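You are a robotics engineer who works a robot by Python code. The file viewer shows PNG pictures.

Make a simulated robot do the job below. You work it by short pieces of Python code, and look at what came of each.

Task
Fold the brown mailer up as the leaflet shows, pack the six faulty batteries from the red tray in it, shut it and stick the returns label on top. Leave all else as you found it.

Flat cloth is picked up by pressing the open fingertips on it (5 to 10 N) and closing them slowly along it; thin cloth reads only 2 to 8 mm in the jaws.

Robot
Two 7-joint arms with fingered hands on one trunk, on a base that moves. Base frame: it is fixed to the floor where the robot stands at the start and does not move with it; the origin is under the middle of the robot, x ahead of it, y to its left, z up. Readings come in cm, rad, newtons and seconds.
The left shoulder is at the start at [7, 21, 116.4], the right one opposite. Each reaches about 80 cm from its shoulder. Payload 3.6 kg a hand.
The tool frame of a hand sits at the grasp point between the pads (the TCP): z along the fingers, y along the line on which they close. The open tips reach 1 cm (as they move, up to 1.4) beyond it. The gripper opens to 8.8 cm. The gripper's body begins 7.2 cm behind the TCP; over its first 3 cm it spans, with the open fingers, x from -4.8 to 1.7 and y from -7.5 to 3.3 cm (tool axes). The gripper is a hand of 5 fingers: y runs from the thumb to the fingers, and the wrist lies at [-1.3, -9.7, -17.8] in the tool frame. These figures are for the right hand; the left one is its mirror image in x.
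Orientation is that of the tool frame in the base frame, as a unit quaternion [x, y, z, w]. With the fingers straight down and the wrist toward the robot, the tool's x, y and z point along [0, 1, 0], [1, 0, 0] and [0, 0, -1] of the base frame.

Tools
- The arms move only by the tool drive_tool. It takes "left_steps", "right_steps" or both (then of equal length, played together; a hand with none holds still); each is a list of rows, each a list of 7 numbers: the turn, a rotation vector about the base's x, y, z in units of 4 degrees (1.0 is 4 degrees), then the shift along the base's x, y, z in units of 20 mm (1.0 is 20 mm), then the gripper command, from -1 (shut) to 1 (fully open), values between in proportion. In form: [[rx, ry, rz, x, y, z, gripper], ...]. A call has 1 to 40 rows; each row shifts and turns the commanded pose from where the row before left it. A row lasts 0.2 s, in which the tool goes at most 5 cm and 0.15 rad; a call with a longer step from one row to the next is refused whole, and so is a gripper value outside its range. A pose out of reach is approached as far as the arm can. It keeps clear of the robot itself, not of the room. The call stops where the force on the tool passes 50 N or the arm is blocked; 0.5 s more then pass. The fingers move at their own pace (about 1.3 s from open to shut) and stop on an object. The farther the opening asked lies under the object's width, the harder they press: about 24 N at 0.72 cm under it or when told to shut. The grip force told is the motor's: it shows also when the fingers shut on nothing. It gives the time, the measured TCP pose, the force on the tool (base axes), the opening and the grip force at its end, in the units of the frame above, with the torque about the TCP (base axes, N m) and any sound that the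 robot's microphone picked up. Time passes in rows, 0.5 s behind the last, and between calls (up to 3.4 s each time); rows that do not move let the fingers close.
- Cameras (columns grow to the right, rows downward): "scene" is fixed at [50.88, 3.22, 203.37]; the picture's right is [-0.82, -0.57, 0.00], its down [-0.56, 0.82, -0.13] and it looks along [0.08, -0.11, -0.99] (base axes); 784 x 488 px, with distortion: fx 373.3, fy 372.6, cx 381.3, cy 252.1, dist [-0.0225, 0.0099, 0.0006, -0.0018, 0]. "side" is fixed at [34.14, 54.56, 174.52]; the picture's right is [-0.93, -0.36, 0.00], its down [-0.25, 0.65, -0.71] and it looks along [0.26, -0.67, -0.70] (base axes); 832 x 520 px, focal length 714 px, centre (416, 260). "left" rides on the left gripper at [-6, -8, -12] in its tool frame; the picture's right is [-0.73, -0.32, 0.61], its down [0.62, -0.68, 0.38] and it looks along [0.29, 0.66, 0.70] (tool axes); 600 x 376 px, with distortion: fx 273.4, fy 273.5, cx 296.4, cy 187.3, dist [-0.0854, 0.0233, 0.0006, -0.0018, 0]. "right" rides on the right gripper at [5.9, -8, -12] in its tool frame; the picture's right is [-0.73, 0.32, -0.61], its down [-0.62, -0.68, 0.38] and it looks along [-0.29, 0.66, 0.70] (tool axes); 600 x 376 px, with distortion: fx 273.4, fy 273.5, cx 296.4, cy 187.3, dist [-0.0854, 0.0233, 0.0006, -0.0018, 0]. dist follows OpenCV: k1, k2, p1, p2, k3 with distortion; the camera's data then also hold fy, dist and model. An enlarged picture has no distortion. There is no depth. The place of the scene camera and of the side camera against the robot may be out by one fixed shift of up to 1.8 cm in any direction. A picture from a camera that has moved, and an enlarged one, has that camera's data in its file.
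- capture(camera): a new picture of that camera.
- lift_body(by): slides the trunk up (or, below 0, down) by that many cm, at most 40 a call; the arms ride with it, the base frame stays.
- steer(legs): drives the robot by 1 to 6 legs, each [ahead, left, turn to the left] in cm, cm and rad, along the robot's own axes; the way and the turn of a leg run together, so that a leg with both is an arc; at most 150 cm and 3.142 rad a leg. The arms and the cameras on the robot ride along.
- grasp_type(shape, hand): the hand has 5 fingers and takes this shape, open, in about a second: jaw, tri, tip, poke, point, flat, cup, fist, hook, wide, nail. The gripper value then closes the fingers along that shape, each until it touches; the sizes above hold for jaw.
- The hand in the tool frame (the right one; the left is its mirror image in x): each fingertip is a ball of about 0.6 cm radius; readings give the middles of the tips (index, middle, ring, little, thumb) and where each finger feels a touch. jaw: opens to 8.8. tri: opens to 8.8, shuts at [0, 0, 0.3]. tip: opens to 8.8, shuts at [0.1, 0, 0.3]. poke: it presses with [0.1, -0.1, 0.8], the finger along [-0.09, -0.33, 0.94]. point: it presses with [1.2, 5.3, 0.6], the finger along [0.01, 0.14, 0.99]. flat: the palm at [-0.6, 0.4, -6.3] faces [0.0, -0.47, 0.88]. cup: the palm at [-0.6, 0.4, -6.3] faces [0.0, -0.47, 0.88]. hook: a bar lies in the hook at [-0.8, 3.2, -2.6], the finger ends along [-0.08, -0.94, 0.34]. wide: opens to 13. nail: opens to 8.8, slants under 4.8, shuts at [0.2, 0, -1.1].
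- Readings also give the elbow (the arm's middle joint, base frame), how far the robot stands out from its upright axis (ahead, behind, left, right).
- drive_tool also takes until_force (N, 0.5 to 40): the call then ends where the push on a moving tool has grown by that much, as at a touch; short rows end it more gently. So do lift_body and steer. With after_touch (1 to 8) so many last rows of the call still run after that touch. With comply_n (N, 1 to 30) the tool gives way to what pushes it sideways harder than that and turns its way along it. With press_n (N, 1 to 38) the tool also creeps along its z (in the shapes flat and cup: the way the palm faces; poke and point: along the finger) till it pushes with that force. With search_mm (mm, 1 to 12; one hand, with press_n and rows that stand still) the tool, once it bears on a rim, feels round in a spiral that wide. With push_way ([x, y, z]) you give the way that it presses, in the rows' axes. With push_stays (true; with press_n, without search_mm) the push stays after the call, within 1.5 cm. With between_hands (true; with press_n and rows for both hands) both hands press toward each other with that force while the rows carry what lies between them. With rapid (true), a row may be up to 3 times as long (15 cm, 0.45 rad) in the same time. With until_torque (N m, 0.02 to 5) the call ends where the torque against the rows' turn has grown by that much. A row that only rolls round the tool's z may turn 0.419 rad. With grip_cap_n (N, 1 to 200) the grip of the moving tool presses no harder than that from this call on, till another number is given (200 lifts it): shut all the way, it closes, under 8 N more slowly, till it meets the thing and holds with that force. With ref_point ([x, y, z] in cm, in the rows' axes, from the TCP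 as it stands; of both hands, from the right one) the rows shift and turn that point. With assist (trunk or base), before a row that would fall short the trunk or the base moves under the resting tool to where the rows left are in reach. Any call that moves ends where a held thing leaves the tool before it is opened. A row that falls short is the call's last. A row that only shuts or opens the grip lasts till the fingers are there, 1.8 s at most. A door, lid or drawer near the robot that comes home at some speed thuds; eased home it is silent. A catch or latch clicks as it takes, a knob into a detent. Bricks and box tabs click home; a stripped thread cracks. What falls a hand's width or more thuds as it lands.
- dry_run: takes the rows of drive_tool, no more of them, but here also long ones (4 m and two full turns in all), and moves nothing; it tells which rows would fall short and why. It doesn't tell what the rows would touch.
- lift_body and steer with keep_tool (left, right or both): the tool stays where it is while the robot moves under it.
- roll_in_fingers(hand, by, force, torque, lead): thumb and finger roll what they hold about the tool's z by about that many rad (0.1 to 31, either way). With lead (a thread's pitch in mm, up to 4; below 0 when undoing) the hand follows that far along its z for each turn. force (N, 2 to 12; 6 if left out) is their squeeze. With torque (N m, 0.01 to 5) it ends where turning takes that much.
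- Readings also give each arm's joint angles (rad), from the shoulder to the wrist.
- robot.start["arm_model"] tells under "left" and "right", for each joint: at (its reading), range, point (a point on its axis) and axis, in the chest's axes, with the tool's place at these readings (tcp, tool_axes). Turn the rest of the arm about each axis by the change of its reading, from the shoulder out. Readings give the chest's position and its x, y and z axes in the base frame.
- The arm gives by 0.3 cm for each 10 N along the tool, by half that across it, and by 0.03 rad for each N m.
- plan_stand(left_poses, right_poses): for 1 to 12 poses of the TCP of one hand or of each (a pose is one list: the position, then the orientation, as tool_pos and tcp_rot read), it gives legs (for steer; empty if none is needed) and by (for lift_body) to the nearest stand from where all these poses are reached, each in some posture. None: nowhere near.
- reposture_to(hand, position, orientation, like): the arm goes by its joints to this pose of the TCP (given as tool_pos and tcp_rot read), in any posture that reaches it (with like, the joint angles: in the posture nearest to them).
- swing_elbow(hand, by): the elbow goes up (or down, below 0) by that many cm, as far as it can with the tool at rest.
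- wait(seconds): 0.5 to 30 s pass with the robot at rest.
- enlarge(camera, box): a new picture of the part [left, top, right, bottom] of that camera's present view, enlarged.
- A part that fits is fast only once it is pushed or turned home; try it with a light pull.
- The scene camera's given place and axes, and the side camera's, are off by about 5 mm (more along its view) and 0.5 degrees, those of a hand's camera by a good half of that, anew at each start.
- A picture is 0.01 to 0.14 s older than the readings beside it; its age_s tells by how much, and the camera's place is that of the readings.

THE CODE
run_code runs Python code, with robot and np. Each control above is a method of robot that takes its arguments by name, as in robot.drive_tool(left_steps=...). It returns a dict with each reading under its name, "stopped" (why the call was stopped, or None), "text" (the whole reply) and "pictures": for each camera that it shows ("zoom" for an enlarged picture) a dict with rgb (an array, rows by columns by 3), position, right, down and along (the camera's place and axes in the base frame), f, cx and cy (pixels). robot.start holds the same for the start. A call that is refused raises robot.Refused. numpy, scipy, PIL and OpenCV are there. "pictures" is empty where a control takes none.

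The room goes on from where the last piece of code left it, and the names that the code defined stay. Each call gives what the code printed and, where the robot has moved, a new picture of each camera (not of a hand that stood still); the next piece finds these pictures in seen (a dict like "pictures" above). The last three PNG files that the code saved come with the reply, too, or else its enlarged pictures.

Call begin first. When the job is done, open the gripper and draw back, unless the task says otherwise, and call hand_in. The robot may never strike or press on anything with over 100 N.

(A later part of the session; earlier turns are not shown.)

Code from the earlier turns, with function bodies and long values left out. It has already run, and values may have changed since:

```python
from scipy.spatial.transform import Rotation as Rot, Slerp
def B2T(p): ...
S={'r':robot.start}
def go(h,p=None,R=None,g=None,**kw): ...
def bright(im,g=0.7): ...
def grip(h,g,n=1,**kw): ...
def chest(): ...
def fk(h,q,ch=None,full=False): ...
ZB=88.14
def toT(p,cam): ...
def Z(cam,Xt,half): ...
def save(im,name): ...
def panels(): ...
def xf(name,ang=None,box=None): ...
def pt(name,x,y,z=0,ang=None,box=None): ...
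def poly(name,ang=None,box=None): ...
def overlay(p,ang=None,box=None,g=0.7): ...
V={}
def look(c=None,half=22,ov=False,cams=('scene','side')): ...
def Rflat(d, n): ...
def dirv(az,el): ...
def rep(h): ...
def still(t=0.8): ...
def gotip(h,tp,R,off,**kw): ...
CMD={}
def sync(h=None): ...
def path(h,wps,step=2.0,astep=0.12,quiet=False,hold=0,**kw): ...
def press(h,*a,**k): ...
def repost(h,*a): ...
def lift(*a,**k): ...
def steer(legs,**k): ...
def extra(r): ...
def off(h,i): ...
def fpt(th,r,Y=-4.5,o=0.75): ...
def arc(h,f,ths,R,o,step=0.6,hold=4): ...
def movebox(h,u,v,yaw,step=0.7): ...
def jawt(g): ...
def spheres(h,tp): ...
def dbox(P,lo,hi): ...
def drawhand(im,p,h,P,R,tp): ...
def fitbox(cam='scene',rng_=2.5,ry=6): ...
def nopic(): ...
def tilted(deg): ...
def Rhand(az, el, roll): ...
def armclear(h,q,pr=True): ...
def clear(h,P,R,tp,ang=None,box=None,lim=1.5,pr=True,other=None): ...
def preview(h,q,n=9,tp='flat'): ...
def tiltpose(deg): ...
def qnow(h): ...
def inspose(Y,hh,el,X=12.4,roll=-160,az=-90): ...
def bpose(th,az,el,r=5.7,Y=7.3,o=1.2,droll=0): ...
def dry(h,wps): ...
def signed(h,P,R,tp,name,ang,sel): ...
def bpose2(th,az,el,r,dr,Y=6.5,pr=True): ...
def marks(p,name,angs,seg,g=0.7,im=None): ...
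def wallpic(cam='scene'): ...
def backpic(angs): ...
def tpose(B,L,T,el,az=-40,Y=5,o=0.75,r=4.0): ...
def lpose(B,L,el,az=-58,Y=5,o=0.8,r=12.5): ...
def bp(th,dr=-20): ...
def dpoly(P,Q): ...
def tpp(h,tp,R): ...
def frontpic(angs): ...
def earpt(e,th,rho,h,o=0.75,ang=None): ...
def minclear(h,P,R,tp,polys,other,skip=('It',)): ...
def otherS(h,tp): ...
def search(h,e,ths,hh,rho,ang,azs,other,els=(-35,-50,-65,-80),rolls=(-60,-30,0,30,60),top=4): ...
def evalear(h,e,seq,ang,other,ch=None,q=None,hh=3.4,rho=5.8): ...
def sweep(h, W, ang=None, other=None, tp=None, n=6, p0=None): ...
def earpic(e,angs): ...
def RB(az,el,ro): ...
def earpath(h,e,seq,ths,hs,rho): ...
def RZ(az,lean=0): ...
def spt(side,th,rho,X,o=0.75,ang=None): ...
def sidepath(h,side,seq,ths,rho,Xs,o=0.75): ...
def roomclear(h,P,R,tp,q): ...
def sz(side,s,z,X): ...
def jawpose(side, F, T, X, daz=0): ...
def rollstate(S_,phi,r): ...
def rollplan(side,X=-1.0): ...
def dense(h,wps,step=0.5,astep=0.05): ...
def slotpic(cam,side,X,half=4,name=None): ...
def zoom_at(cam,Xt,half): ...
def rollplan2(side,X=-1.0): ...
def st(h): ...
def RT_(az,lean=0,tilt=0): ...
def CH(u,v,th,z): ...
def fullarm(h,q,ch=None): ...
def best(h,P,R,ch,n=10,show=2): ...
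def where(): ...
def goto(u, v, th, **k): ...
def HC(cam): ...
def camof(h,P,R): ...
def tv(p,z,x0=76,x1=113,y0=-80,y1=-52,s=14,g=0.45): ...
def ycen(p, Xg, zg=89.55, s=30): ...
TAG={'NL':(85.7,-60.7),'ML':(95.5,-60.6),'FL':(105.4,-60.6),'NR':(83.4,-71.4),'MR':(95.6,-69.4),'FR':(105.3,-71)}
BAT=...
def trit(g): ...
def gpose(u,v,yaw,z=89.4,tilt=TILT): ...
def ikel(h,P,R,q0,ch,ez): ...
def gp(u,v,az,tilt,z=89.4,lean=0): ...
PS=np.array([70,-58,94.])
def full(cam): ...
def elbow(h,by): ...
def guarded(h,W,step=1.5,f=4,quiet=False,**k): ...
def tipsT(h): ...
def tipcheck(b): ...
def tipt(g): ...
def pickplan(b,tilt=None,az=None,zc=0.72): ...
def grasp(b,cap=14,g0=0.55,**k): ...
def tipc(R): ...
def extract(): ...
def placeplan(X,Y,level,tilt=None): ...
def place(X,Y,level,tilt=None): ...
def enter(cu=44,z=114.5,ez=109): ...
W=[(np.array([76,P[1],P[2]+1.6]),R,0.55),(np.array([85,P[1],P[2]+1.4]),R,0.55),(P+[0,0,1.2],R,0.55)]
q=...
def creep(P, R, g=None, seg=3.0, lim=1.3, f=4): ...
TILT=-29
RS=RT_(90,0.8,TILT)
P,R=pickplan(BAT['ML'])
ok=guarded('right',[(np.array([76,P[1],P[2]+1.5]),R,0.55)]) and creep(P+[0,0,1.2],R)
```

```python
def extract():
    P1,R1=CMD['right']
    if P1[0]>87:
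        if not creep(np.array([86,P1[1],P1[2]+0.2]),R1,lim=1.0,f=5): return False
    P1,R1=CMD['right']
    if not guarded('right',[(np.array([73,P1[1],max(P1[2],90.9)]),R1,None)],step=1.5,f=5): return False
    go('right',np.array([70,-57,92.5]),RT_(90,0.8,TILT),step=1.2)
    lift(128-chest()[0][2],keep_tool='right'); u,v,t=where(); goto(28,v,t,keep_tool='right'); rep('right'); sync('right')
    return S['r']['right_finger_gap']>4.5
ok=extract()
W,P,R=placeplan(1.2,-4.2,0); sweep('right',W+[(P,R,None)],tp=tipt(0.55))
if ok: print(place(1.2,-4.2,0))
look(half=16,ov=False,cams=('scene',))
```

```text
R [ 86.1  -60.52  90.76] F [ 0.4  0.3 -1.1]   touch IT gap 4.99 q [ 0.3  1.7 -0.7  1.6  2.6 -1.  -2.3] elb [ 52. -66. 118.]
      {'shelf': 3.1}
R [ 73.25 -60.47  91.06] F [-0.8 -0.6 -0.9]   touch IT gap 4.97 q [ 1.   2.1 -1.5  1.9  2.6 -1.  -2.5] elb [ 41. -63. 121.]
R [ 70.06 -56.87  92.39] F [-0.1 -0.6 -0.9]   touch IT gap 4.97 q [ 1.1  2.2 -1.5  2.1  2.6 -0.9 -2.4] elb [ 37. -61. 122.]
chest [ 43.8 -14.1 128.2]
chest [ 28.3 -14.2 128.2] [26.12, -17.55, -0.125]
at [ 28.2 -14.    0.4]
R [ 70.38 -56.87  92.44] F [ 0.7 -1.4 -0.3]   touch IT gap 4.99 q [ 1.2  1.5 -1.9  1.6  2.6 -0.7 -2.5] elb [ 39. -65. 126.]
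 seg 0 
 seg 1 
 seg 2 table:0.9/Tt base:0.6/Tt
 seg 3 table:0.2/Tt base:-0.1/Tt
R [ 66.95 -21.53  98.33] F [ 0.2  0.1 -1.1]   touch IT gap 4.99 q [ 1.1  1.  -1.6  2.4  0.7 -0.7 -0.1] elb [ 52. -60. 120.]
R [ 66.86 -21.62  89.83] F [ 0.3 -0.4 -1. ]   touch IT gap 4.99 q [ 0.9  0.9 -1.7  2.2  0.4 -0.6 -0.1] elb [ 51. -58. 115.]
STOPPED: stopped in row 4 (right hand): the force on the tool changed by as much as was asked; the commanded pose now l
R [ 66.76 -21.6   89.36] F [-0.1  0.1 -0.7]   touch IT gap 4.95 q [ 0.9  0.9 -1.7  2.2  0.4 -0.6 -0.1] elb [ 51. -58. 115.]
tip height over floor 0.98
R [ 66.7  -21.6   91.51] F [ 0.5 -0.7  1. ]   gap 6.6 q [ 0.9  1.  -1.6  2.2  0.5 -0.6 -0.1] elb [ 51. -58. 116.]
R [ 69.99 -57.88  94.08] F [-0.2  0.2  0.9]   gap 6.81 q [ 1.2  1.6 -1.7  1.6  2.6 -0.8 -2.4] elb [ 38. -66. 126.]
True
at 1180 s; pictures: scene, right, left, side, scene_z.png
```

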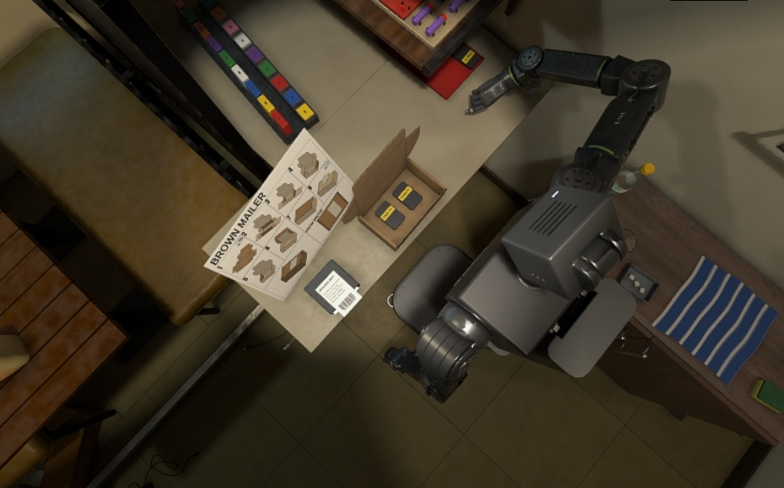

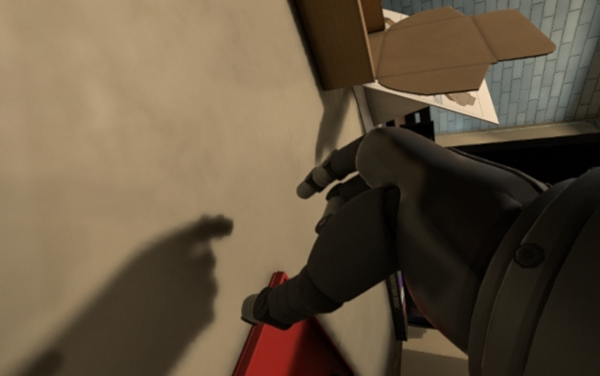

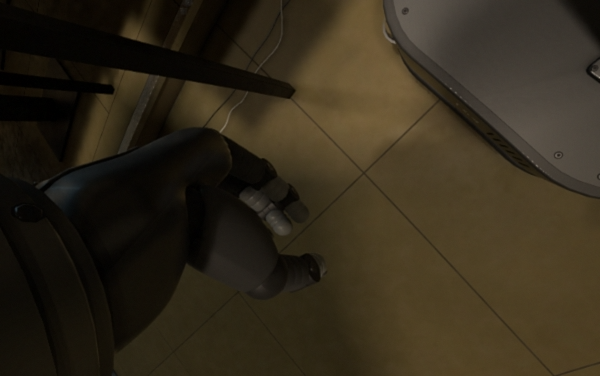

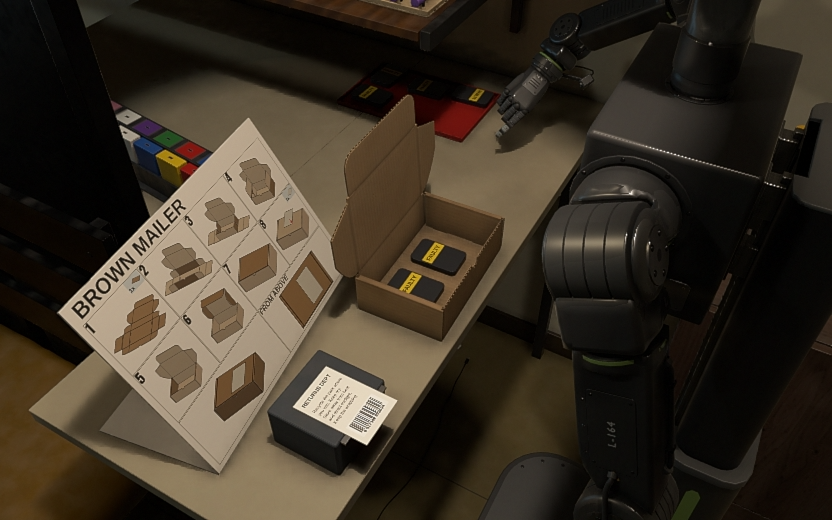

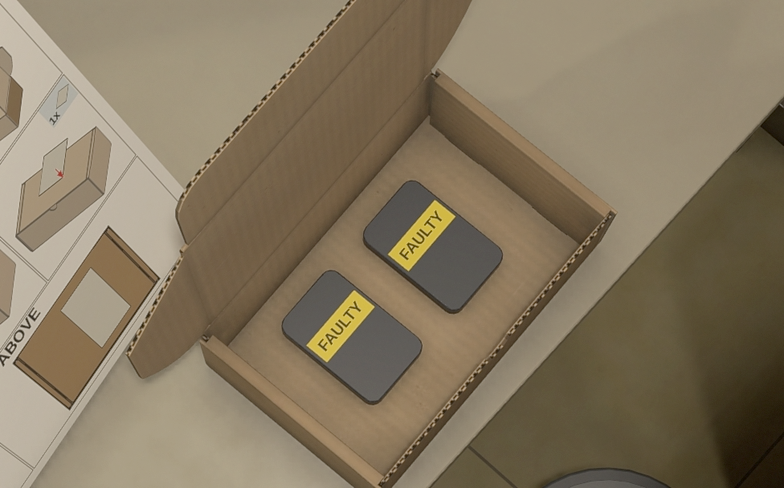

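```python
V['sd']=Z('side',[94,-66,89],15); V['sc']=Z('scene',[86,-66,89],10)
for n in ('FL','MR','FR','NR'):
    print(n,ycen(V['sd'],TAG[n],89.65))
print('NR',ycen(V['sc'],TAG['NR'],89.65))
BAT.update(FL=(104.05,-60.85,-1.9),NR=(84.25,-71.55,3.2),MR=(94.3,-69.6,1.8),FR=(105.0,-70.1,-93.7))
ch=CH(44.2,-14.1,0.2,114.7)
def ev(nm,P,R,qs,ez=108):
    q,e,m=ikel('right',P,R,np.array(qs),ch,ez); print(nm,'err %.1f marg %.2f j%d'%(e,m.min(),m.argmin()+1),q.round(1),fk('right',q,ch,True)[2][3].round(0),fullarm('right',q,ch),end=''); clear('right',P,R,tipt(0),lim=-5)
for t in (-30,-36,-42):
    ev('FL %d'%t,*pickplan(BAT['FL'],tilt=t),[0.6,1.3,-0.6,1.0,2.1,-1.2,-2.0])
for t in (0,15,-15):
    ev('FR %d'%t,*pickplan((102,-70,-93.7),tilt=t),[0.8,1.1,-0.5,1.0,1.1,-1.0,-0.3])
ev('FR pull',np.array([104.6,-70,89.6]),RT_(-3.7,6,0),[0.8,1.1,-0.5,1.0,1.1,-1.0,-0.3])
for nm,P in (('NR0',(84.3,-75.2,90.1)),('NR1',(84.3,-65,89.6)),('MR0',(94.3,-73.3,89.6)),('MR1',(94.3,-65,89.6))):
    ev(nm,np.array(P),RT_(2,0.8,0),[0.8,1.3,-0.6,1.4,1.1,-1.0,-0.3],112)
```

```text
FL (array([105.12476044, -60.91908264,  89.65      ]), np.float32(87.917435), array([1.86, 5.03]))
MR (array([ 95.37695872, -69.63080266,  89.65      ]), np.float32(91.54816), array([1.87, 5.08]))
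FR (array([105.06687546, -71.26823781,  89.65      ]), np.float32(-3.7429848), array([1.93, 5.09]))
NR (array([ 83.16735331, -71.54238968,  89.65      ]), np.float32(92.973724), array([1.87, 5.07]))
NR (array([ 83.21707662, -71.69071757,  89.65      ]), np.float32(93.17984), array([1.84, 5.04]))
FL -30 err 0.0 marg 0.13 j6 [ 1.1  1.  -1.   0.7  2.1 -1.3 -2.2] [ 69. -59. 108.] {'shelf': 3.0}    
FL -36 err 0.0 marg 0.26 j6 [ 1.1  1.1 -1.1  0.9  2.2 -1.2 -2.2] [ 67. -61. 108.] {'shelf': 3.8}    
FL -42 err 0.0 marg 0.38 j6 [ 1.   1.1 -1.1  1.   2.3 -1.  -2.3] [ 65. -62. 108.] {'shelf': 4.4}    
FR 0 err 0.0 marg 0.51 j6 [ 1.   1.2 -0.9  1.   1.4 -0.9 -0.2] [ 64. -62. 108.] {'shelf': 2.6}    shelf:3.2/wrist
FR 15 err 0.0 marg 0.41 j6 [ 1.   1.1 -0.9  0.7  1.8 -1.  -0.4] [ 66. -61. 108.] {'shelf': 3.0}    
FR -15 err 0.0 marg 0.51 j6 [ 0.9  1.2 -0.9  1.2  1.  -0.9  0.1] [ 63. -63. 108.] {'shelf': 2.8}    shelf:3.5/wrist
FR pull err 0.0 marg 0.62 j6 [ 1.   1.1 -0.9  1.   1.5 -0.8 -0.2] [ 65. -62. 108.] {'shelf': 2.8}    shelf:3.8/wrist
NR0 err 0.0 marg 0.52 j3 [ 1.9  1.8 -2.   1.5  1.8 -0.8 -0.5] [ 48. -66. 112.] {'shelf': 4.2, 'wall': 4.6}    
NR1 err 0.0 marg 0.57 j3 [ 1.8  1.9 -2.   1.9  1.4 -0.8  0. ] [ 46. -65. 112.] {'shelf': 4.6}    
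MR0 err 0.0 marg 0.63 j6 [ 0.9  1.4 -1.1  1.2  1.8 -0.8 -0.4] [ 57. -65. 112.] {'shelf': 1.8}    shelf:2.8/wrist
MR1 err 0.0 marg 0.66 j6 [ 0.6  1.5 -0.7  1.6  1.5 -0.8  0. ] [ 56. -65. 112.] {'shelf': 1.9}    shelf:2.8/wrist
at 1180 s; pictures: 939_zoom.png, 940_zoom.png
```

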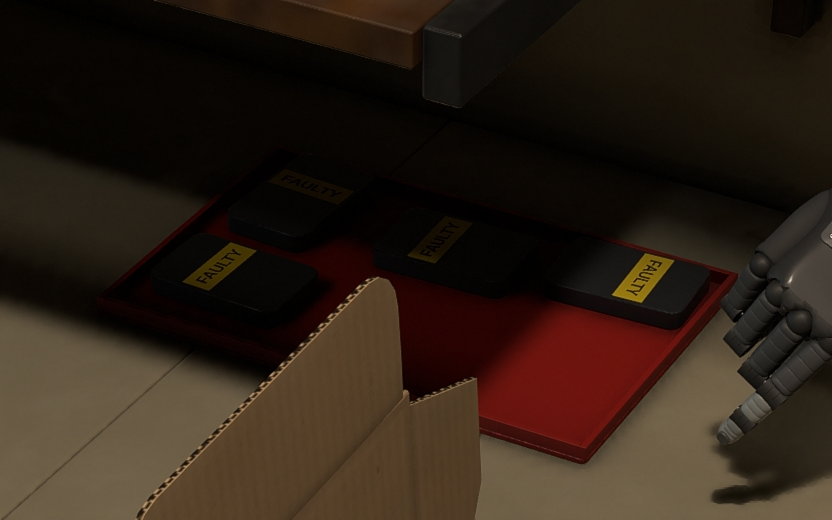

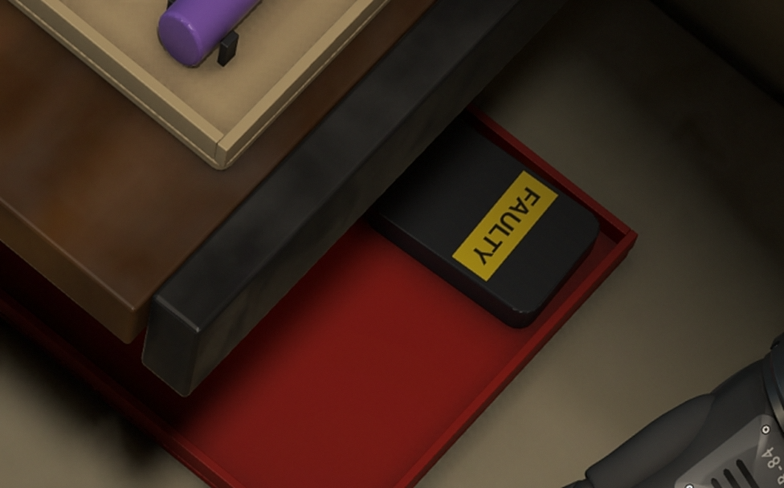

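```python
enter(ez=112)
Rq=RT_(3,0.8,0)
path('right',[(np.array([70,-64,93.]),RT_(45,0.8,-10),-0.3),(np.array([73,-70,92.]),Rq,-0.3)],step=2); print(fullarm('right',qnow('right')))
e=B2T(S['r']['right_elbow'])[2]
if e>113: elbow('right',112-e); sync('right')
ok=guarded('right',[(np.array([78,-75.1,91.4]),Rq,None)]) and creep(np.array([84.45,-75.2,91.2]),Rq)
if ok: guarded('right',[(np.array([84.45,-75.2,89.9]),Rq,None)],step=0.2,f=2)
print(tipsT('right')[[0,4]].round(2))
save(bright(Z('side',[84,-73,90],6)['rgb'],0.5),'a.png'); save(bright(HC('right')['rgb'],0.5),'b.png')
```

```text
chest [ 44.  -14.2 127.9] [41.93, -19.86, -0.122]
at [ 44.2 -14.2   0.6]
chest [ 44.2 -14.3 114.6]
R [ 69.96 -58.    94.14] F [ 0.4  0.4 -0.2]   gap 6.81 q [ 1.7  2.3 -1.8  2.1  2.2 -1.2 -2. ] elb [ 34. -61. 112.]
{}
R [ 73.17 -70.06  92.03] F [-0.2 -0.5 -0.4]   gap 3.22 q [ 1.1  2.2 -1.6  1.9  2.  -0.6 -0.6] elb [ 38. -62. 121.]
{}
R [ 73.14 -70.05  92.03] F [ 0.4 -0.3  0. ]   gap 3.22 q [ 1.8  2.2 -1.8  1.9  1.7 -0.9 -0.4] elb [ 36. -62. 111.]
{}
R [ 77.83 -75.07  91.45] F [ 0.4 -0.9  1.1]   gap 3.22 q [ 1.8  2.  -1.9  1.6  1.8 -0.9 -0.5] elb [ 42. -65. 111.]
      {'wall': 4.6}
R [ 84.3  -75.15  91.2 ] F [0.2 0.4 0.1]   gap 3.22 q [ 1.8  1.8 -1.9  1.5  1.8 -0.8 -0.5] elb [ 48. -66. 113.]
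      {'shelf': 3.4, 'wall': 4.6}
STOPPED: stopped in row 7 (right hand): the force on the tool changed by as much as was asked; the commanded pose now l
R [ 84.38 -75.12  90.27] F [0.4 0.2 1.5]   touch T gap 3.08 q [ 1.8  1.8 -1.9  1.5  1.8 -0.8 -0.5] elb [ 48. -66. 113.]
      {'shelf': 4.1, 'wall': 4.6}
[[ 86.5  -75.04  90.02]
 [ 82.23 -75.18  89.93]]
at 1204 s; pictures: scene, right, left, side, a.png, b.png
```

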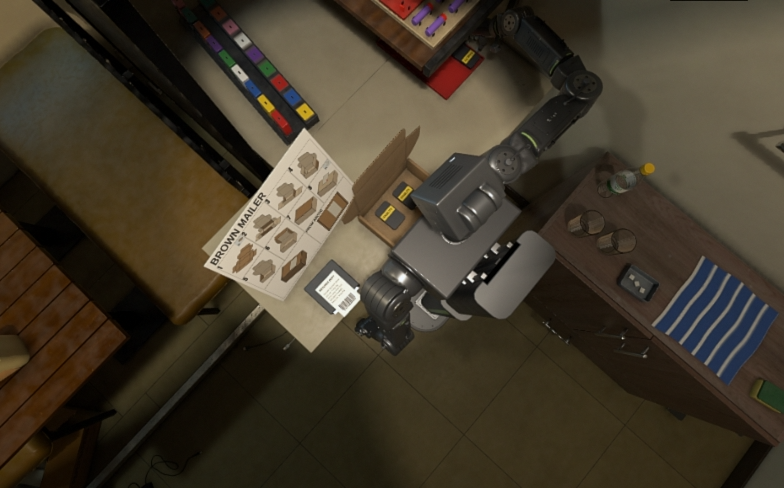

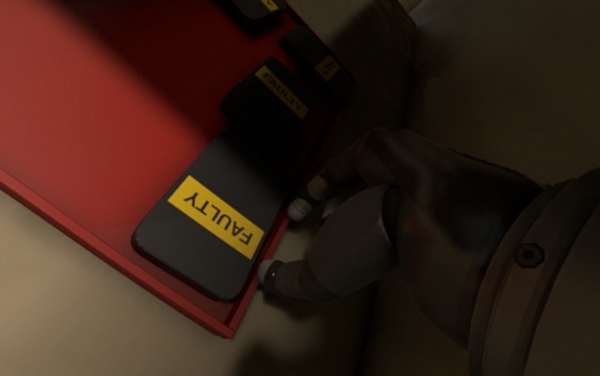

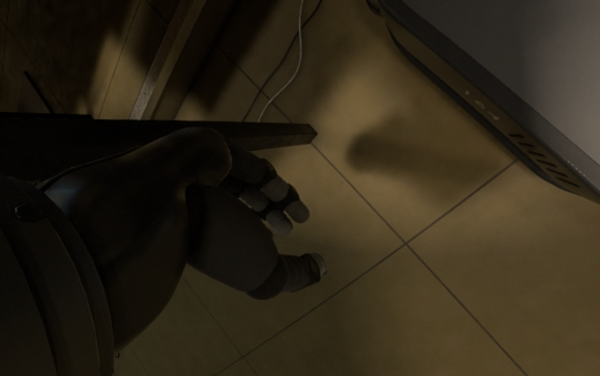

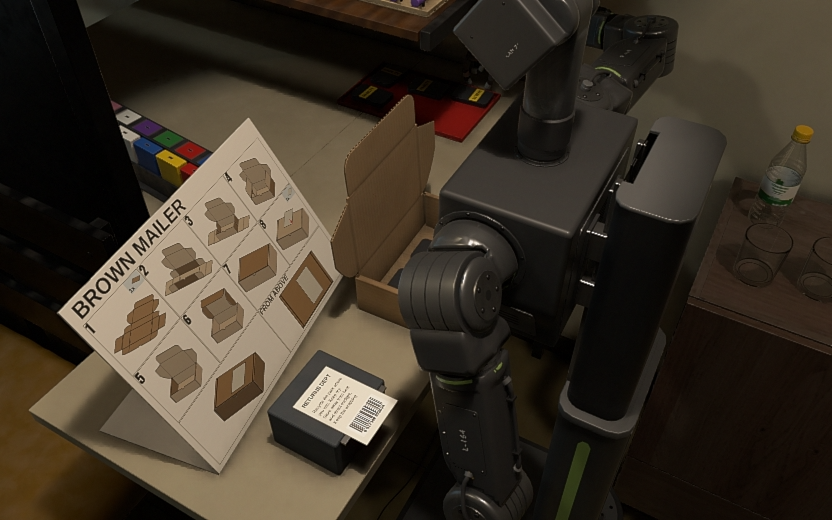

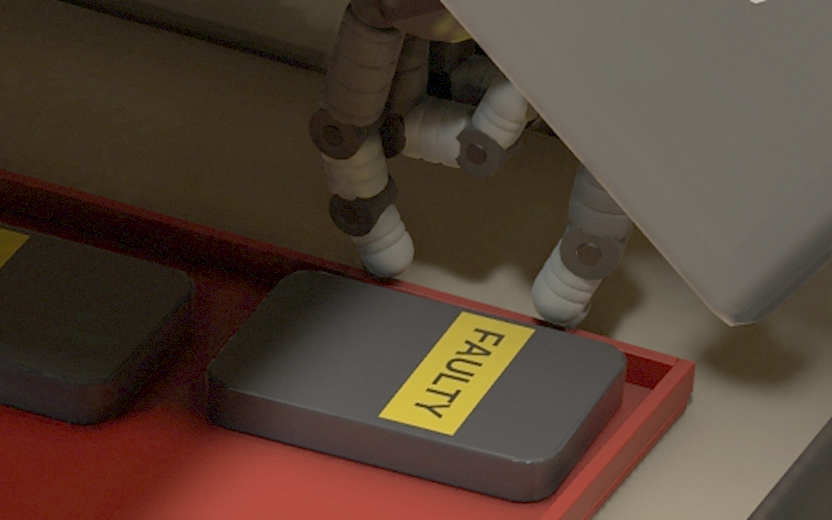

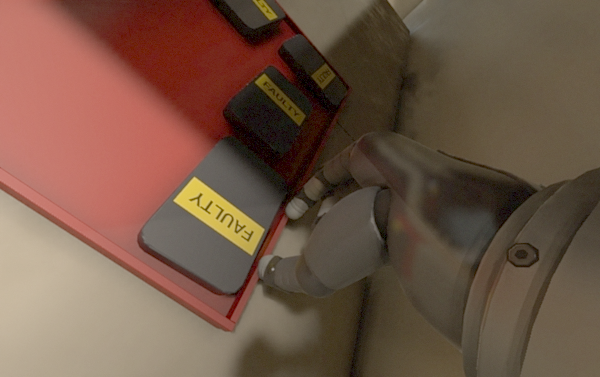

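```python
sync('right'); P1,R1=CMD['right']
ok=guarded('right',[(P1+[0,0,0.06],R1,None),(P1+[0,1.4,0.06],R1,None)],step=0.25,f=3.5)
save(bright(Z('side',[84,-72,90],7)['rgb'],0.5),'a.png')
if ok: ok=guarded('right',[(P1+[0,2.4,-0.55],R1,None)],step=0.25,f=3.5)
print(tipsT('right')[[0,4]].round(2))
save(bright(Z('side',[84,-72,90],7)['rgb'],0.5),'b.png')
```

```text
R [ 84.5  -75.2   90.15] F [ 0.1 -0.2 -0.3]   gap 3.35 q [ 1.8  1.8 -1.9  1.5  1.8 -0.8 -0.5] elb [ 48. -66. 113.]
      {'shelf': 4.1, 'wall': 4.5}
R [ 84.41 -73.73  90.32] F [-0.1  0.2 -0.2]   gap 3.25 q [ 1.8  1.8 -1.9  1.5  1.8 -0.8 -0.4] elb [ 47. -66. 113.]
      {'shelf': 4.0}
R [ 84.44 -72.8   89.58] F [ 0.7 -1.1 -0.6]   gap 2.89 q [ 1.7  1.8 -1.9  1.6  1.8 -0.8 -0.4] elb [ 47. -66. 113.]
      {'shelf': 4.5}
[[ 86.5  -72.72  89.27]
 [ 82.23 -72.9   89.33]]
at 1208 s; pictures: scene, right, side, a.png, b.png
```

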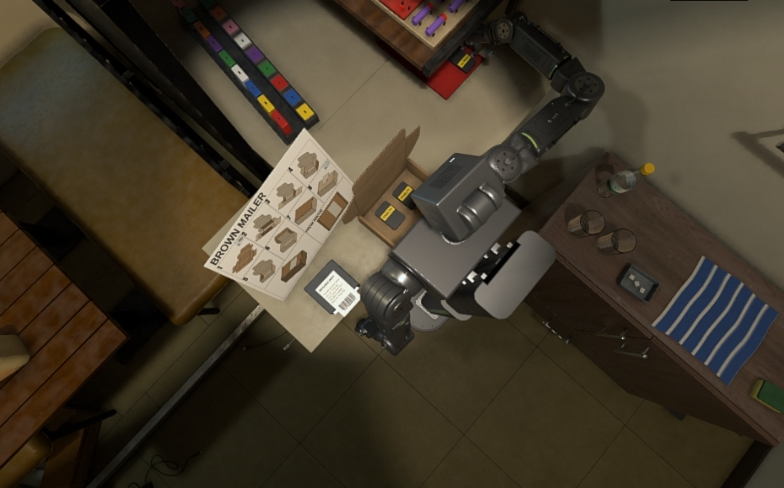

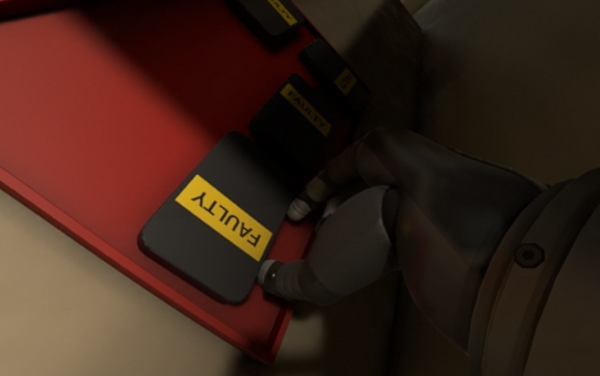

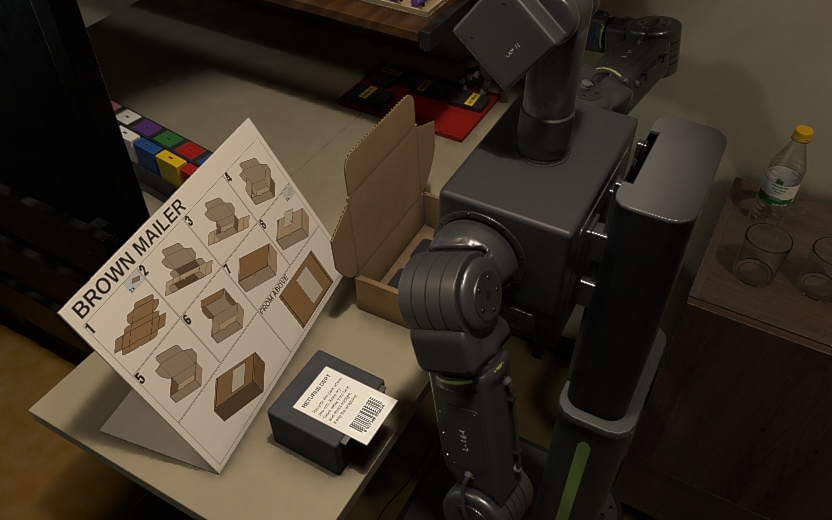

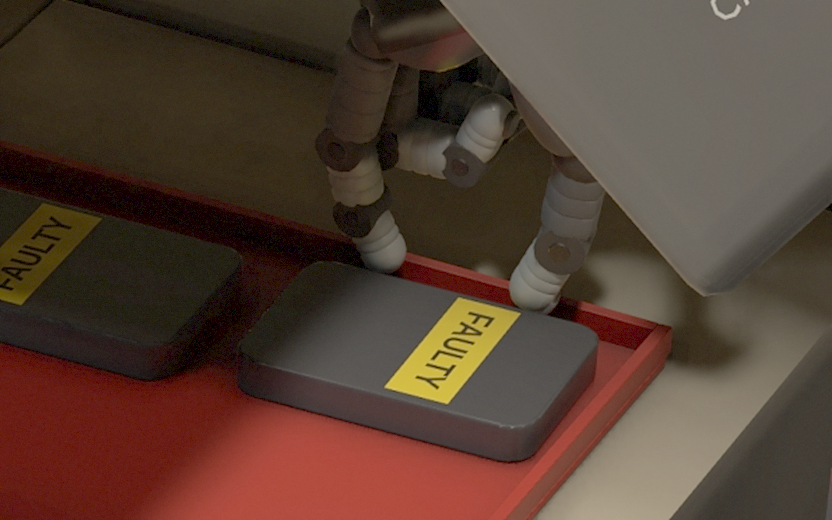

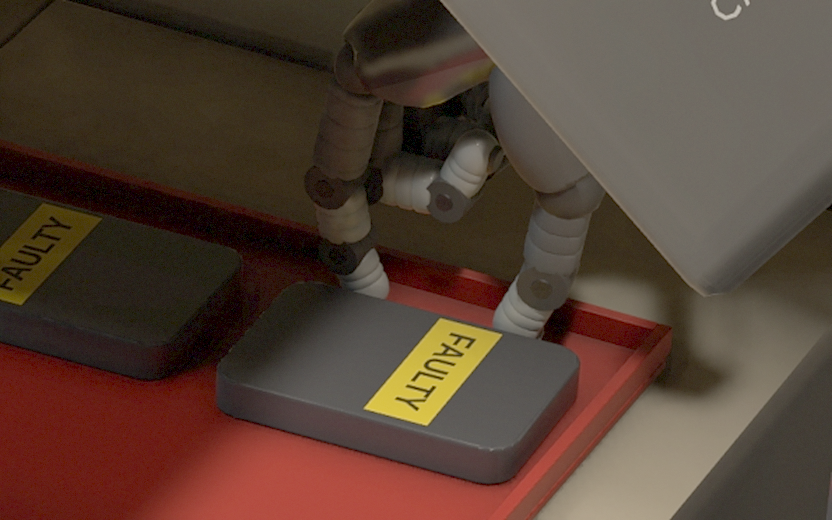

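```python
Rq=RT_(1,0.8,0)
ok=guarded('right',[(np.array([84.6,-65.2,89.6]),Rq,None)],step=0.5,f=3.5)
ok=ok and guarded('right',[(np.array([84.6,-66.3,89.7]),Rq,None),(np.array([85,-68,91.0]),Rq,None)],step=0.8,f=3.5)
ok=ok and creep(np.array([88,-73.4,91.0]),Rq) and creep(np.array([94.35,-73.45,90.9]),Rq)
ok=ok and guarded('right',[(np.array([94.35,-73.45,89.6]),Rq,None)],step=0.3,f=2.5)
print(tipsT('right')[[0,4]].round(2))
save(bright(Z('side',[92,-68,90],11)['rgb'],0.5),'a.png')
if ok: ok=guarded('right',[(np.array([94.3,-65.3,89.6]),Rq,None)],step=0.5,f=3.5)
if ok: ok=guarded('right',[(np.array([94.3,-66.5,89.7]),Rq,None),(np.array([94,-68.5,89.9]),Rq,None)],step=0.8,f=3.5)
save(bright(Z('side',[92,-66,90],12)['rgb'],0.5),'b.png')
```

```text
R [ 84.76 -65.21  89.52] F [-0.4 -0.3 -0.1]   gap 2.92 q [ 1.6  1.8 -1.9  1.9  1.5 -0.7  0.1] elb [ 46. -65. 113.]
      {'shelf': 4.6}
R [ 84.7  -66.3   89.65] F [0.1 0.  0. ]   gap 2.92 q [ 1.6  1.8 -1.9  1.8  1.5 -0.7 -0. ] elb [ 46. -65. 113.]
      {'shelf': 4.5}
R [ 85.2  -68.03  90.95] F [-0.4  1.1 -0.4]   gap 2.92 q [ 1.7  1.8 -1.8  1.8  1.6 -0.7 -0.1] elb [ 46. -66. 114.]
      {'shelf': 3.3}
R [ 87.07 -71.69  90.86] F [-0.4  0.3 -0.7]   gap 2.92 q [ 2.3  1.8 -2.3  1.6  1.6 -0.9 -0.2] elb [ 49. -65. 109.]
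{'shelf': 2.1}
R [ 87.99 -73.5   90.91] F [-0.7  0.2 -0.3]   gap 2.92 q [ 2.4  1.7 -2.4  1.5  1.7 -0.9 -0.3] elb [ 50. -66. 111.]
      {'shelf': 1.7}
R [ 87.98 -73.47  90.94] F [0.4 1.1 0.2]   gap 2.92 q [ 2.6  1.8 -2.5  1.5  1.5 -1.  -0.3] elb [ 50. -65. 108.]
{'shelf': 1.8}
   right hand out of reach, approached as far as the arm can : row 1
R [ 90.2  -73.43  90.87] F [-0.2  0.5  0.3]   gap 2.92 q [ 2.5  1.7 -2.6  1.4  1.7 -0.8 -0.3] elb [ 53. -66. 112.]
{'shelf': 1.5}
no room 0.8 0.0003543937789602283
[[ 92.26 -73.4   90.58]
 [ 87.99 -73.46  90.6 ]]
at 1222 s; pictures: scene, right, side, a.png, b.png
```

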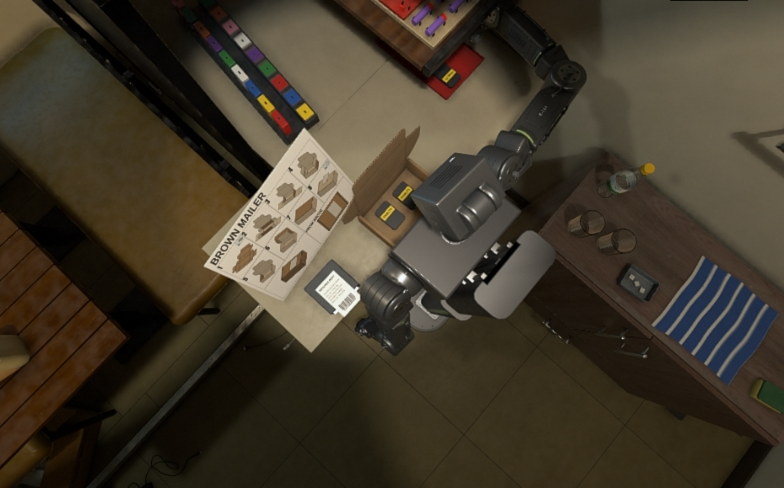

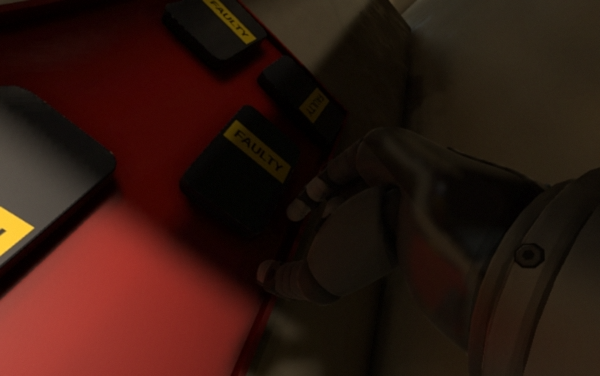

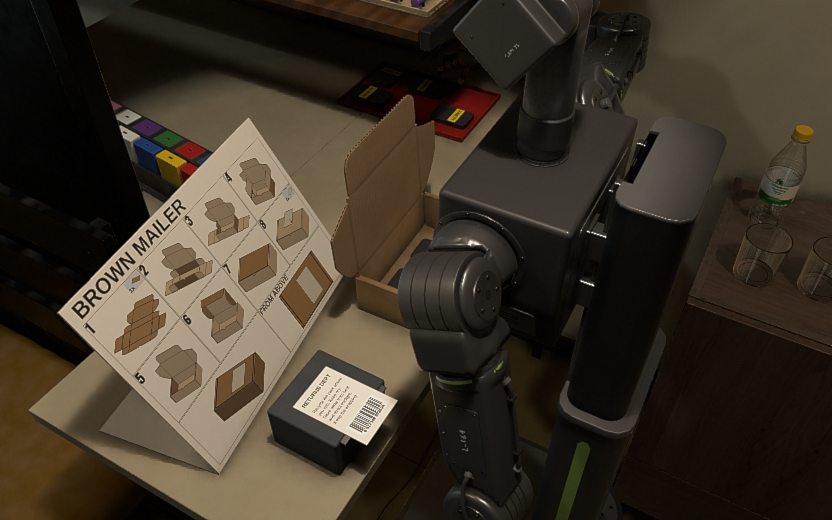

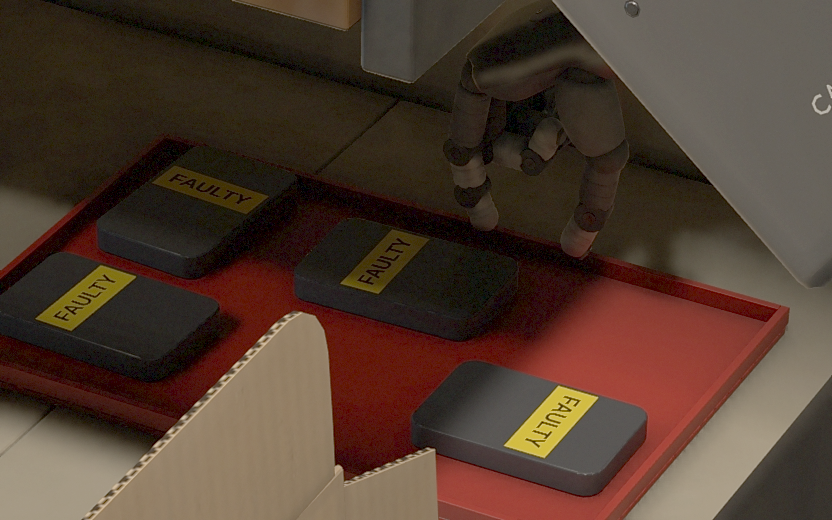

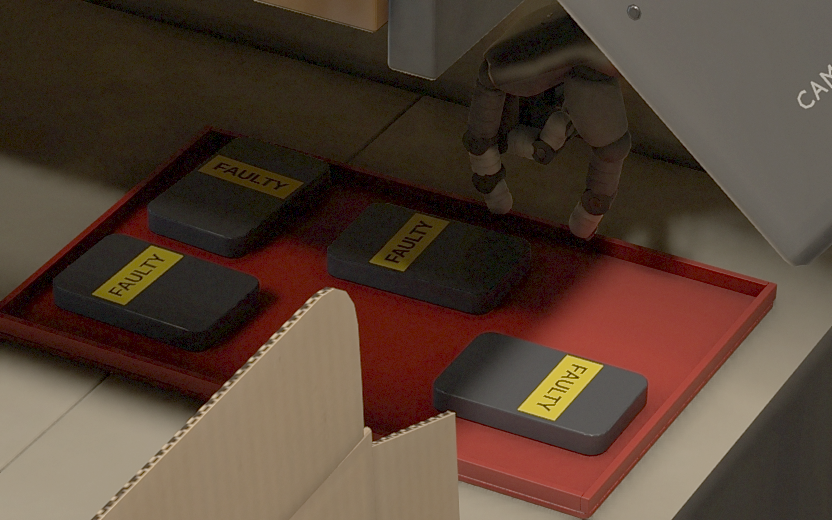

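```python
CMD.pop('right',None); sync('right')
Rq=RT_(1,4,0)
ok=guarded('right',[(np.array([87,-73.45,89.75]),Rq,None)],step=0.5,f=2.5)
elbow('right',115-B2T(S['r']['right_elbow'])[2]); sync('right')
ok=ok and guarded('right',[(np.array([90.5,-73.45,89.75]),Rq,None)],step=0.8,f=2.5)
elbow('right',-5); sync('right')
```

```text
R [ 87.1  -73.55  89.76] F [0.  0.  0.5]   gap 2.92 q [ 2.2  1.8 -2.3  1.5  1.7 -0.8 -0.3] elb [ 49. -65. 110.]
      {'shelf': 4.0}
R [ 87.1  -73.56  89.81] F [-0.3  0.7 -0.3]   gap 2.92 q [ 1.4  1.7 -1.7  1.5  1.9 -0.6 -0.4] elb [ 49. -66. 115.]
{'shelf': 3.9}
R [ 90.44 -73.49  89.83] F [-0.6 -0.7  0.1]   gap 2.92 q [ 1.4  1.6 -1.6  1.4  1.9 -0.6 -0.4] elb [ 53. -66. 114.]
      {'shelf': 2.9}
   right hand out of reach, approached as far as the arm can : row 1
R [ 90.44 -73.48  89.78] F [-0.5  1.   0. ]   gap 2.92 q [ 2.   1.6 -2.2  1.4  1.8 -0.7 -0.4] elb [ 52. -66. 113.]
{'shelf': 3.2}
at 1232 s; pictures: scene, right, side
```

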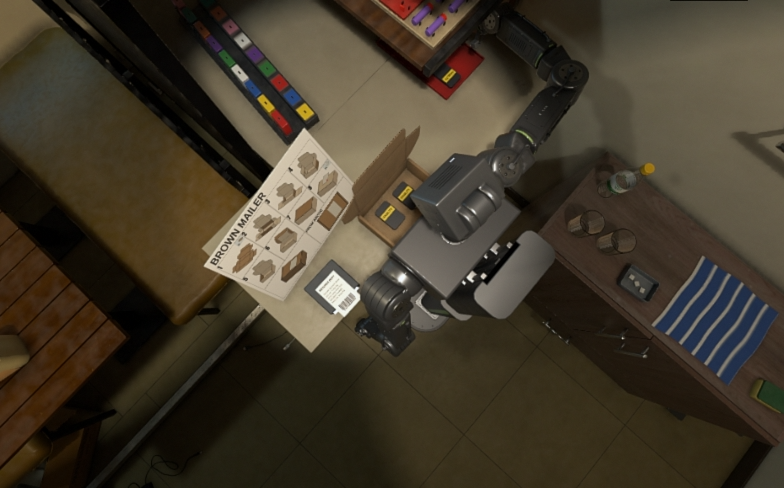

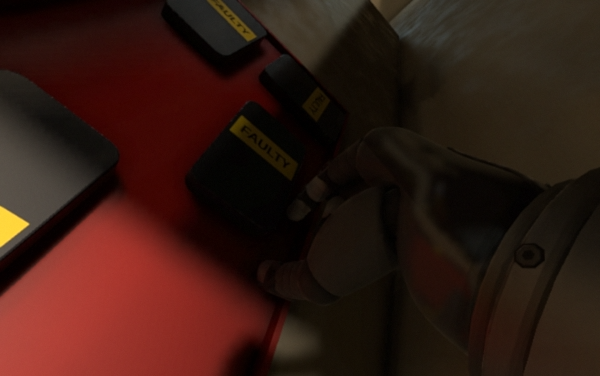

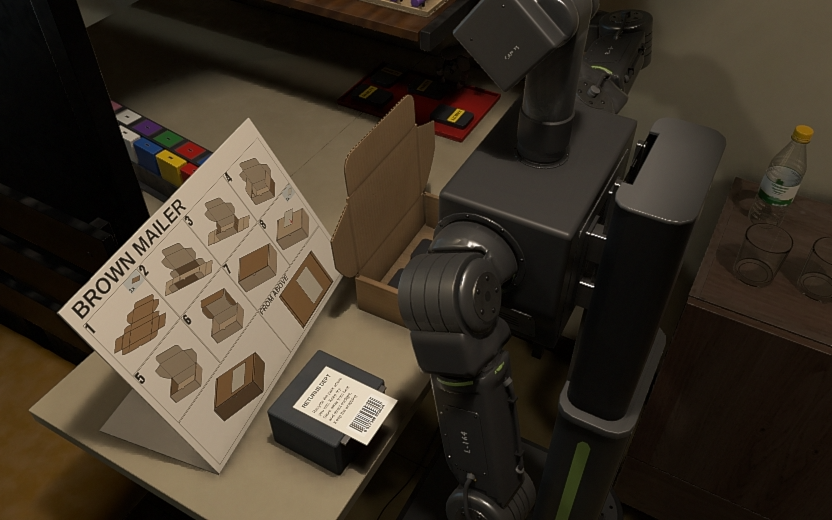

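```python
ok=guarded('right',[(np.array([92.5,-73.45,89.75]),Rq,None),(np.array([94.3,-73.45,89.75]),Rq,None)],step=0.7,f=2.5)
print(tipsT('right')[[0,4]].round(2))
if ok:
    elbow('right',-4); sync('right')
    ok=guarded('right',[(np.array([94.3,-71,89.7]),Rq,None),(np.array([94.3,-68,89.7]),Rq,None),(np.array([94.3,-65.3,89.7]),Rq,None)],step=0.5,f=3.5)
if ok: ok=guarded('right',[(np.array([94.3,-66.5,89.75]),Rq,None),(np.array([93,-69.5,89.9]),Rq,None)],step=0.8,f=3.5)
save(bright(Z('side',[92,-66,90],12)['rgb'],0.5),'b.png')
```

```text
R [ 92.73 -73.49  89.66] F [ 0.  -0.2  0.5]   gap 2.92 q [ 2.   1.5 -2.2  1.3  1.9 -0.6 -0.4] elb [ 55. -66. 114.]
      {'shelf': 2.3}
R [ 94.43 -73.43  89.73] F [ 0.7 -0.  -0.7]   gap 2.92 q [ 1.9  1.5 -2.2  1.3  2.  -0.6 -0.4] elb [ 57. -65. 114.]
      {'shelf': 1.8}
[[ 96.5  -73.41  89.54]
 [ 92.24 -73.47  89.36]]
R [ 94.42 -73.4   89.71] F [-0.4  0.6  0. ]   gap 2.92 q [ 0.5  1.5 -0.6  1.3  1.7 -0.8 -0.4] elb [ 56. -65. 111.]
{'shelf': 2.5}
R [ 94.47 -70.98  89.47] F [-0.6  0.2  0.3]   touch T gap 2.92 q [ 0.5  1.5 -0.7  1.4  1.7 -0.7 -0.2] elb [ 56. -65. 112.]
      {'shelf': 2.5}
R [ 94.18 -68.07  89.53] F [ 0.3 -0.3  0.9]   touch T gap 2.92 q [ 0.5  1.5 -0.7  1.5  1.6 -0.7 -0.1] elb [ 55. -66. 112.]
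      {'shelf': 2.4}
R [ 94.46 -65.42  89.74] F [ 1.2 -0.2  0. ]   gap 2.92 q [ 0.5  1.5 -0.7  1.6  1.5 -0.6  0.1] elb [ 55. -66. 113.]
      {'shelf': 2.4}
R [ 94.32 -66.31  89.5 ] F [ 0.  -0.3 -0.4]   gap 2.92 q [ 0.5  1.5 -0.7  1.6  1.5 -0.6  0. ] elb [ 55. -66. 113.]
      {'shelf': 2.4}
R [ 92.86 -69.33  89.88] F [-0.8  0.5 -0.6]   gap 2.92 q [ 0.5  1.6 -0.7  1.5  1.7 -0.6 -0.2] elb [ 54. -66. 114.]
      {'shelf': 2.2}
at 1245 s; pictures: scene, right, side, b.png
```

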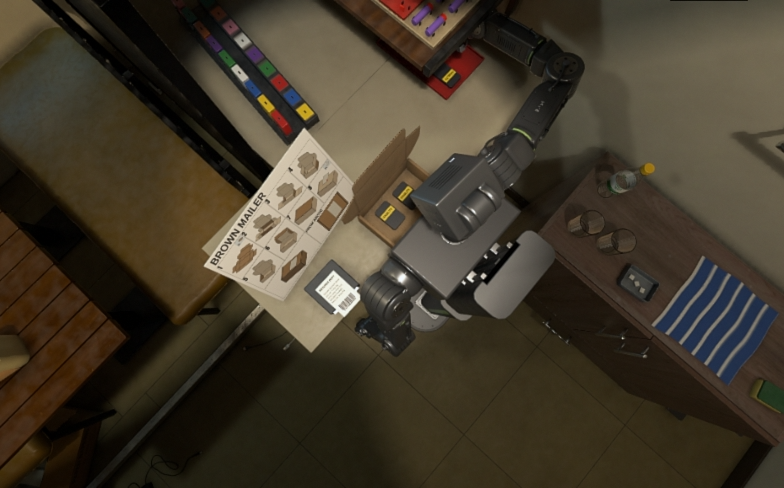

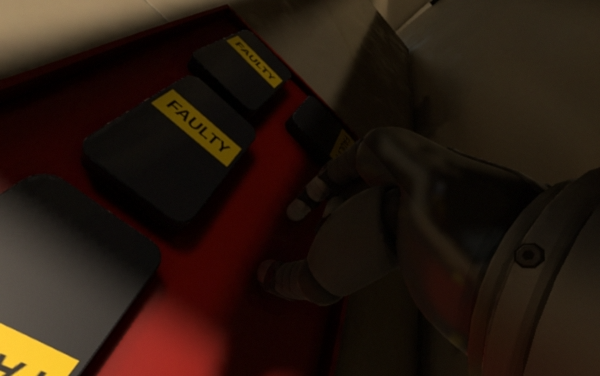

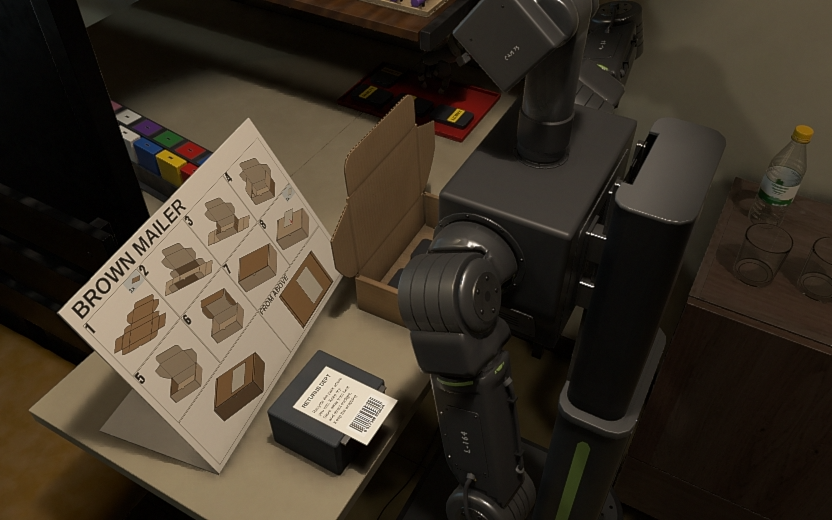

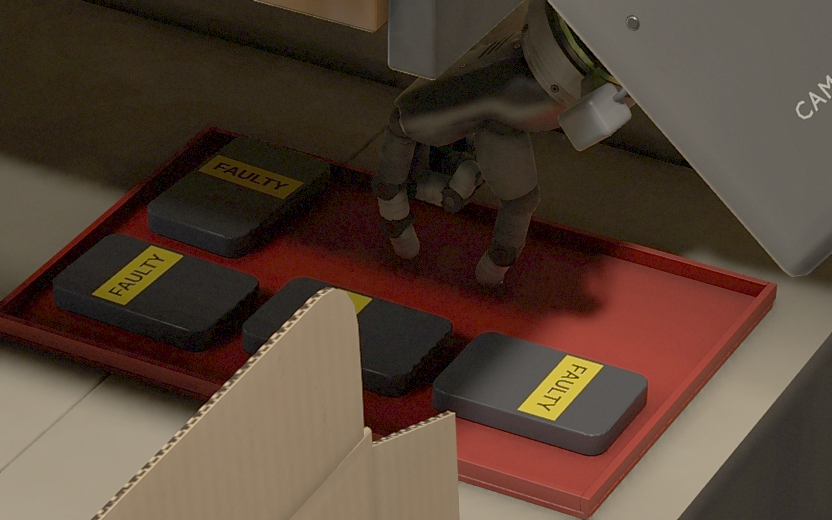

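```python
def tpose(u,v,az,zI,zT,g,tilt=0):
    tp=tipt(g); e=tp[0]-tp[4]; d=np.linalg.norm(e)
    lean=np.degrees(np.arcsin((zI-zT)/d/np.cos(np.radians(0)))+np.arctan2(e[2],e[1])); R=RT_(az,lean,tilt)
    return np.array([u,v,(zI+zT)/2])-R@((tp[0]+tp[4])/2),R
g=0.6; uF,vF,azF=105.0,-70.15,-3.7
dF=dirv(azF,0)
elbow('right',-5); sync('right')
P,R=tpose(94.5,-70,azF,90.7,89.35,g); ok=guarded('right',[(P,R,g)],step=0.7,f=3)
c=np.array([uF,vF,0])-dF*0.6
P,R=tpose(c[0],c[1],azF,90.7,89.35,g); ok=ok and creep(P,R,seg=2.5,lim=1.5,f=3)
print(tipsT('right')[[0,4]].round(2))
save(bright(Z('side',[103,-69,90],7)['rgb'],0.45),'a.png'); save(bright(HC('right')['rgb'],0.45),'b.png')
```

```text
right hand out of reach, approached as far as the arm can : row 1
R [ 92.86 -69.39  89.86] F [ 0.5 -0.1 -0.6]   gap 2.92 q [ 0.5  1.6 -0.7  1.5  1.7 -0.6 -0.2] elb [ 54. -66. 114.]
{'shelf': 2.2}
R [ 94.52 -70.07  90.25] F [-0.1 -0.7  0.6]   gap 7.07 q [ 0.5  1.6 -0.7  1.5  1.6 -0.5  0. ] elb [ 54. -66. 114.]
      {'shelf': 3.1}
R [104.48 -70.31  90.11] F [ 0.2  0.2 -0.4]   gap 7.11 q [ 0.8  1.1 -0.7  1.1  1.4 -0.8 -0.2] elb [ 64. -62. 106.]
      {'shelf': 3.9}
[[108.62 -70.49  90.53]
 [100.4  -70.06  89.1 ]]
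at 1255 s; pictures: scene, right, side, a.png, b.png
```

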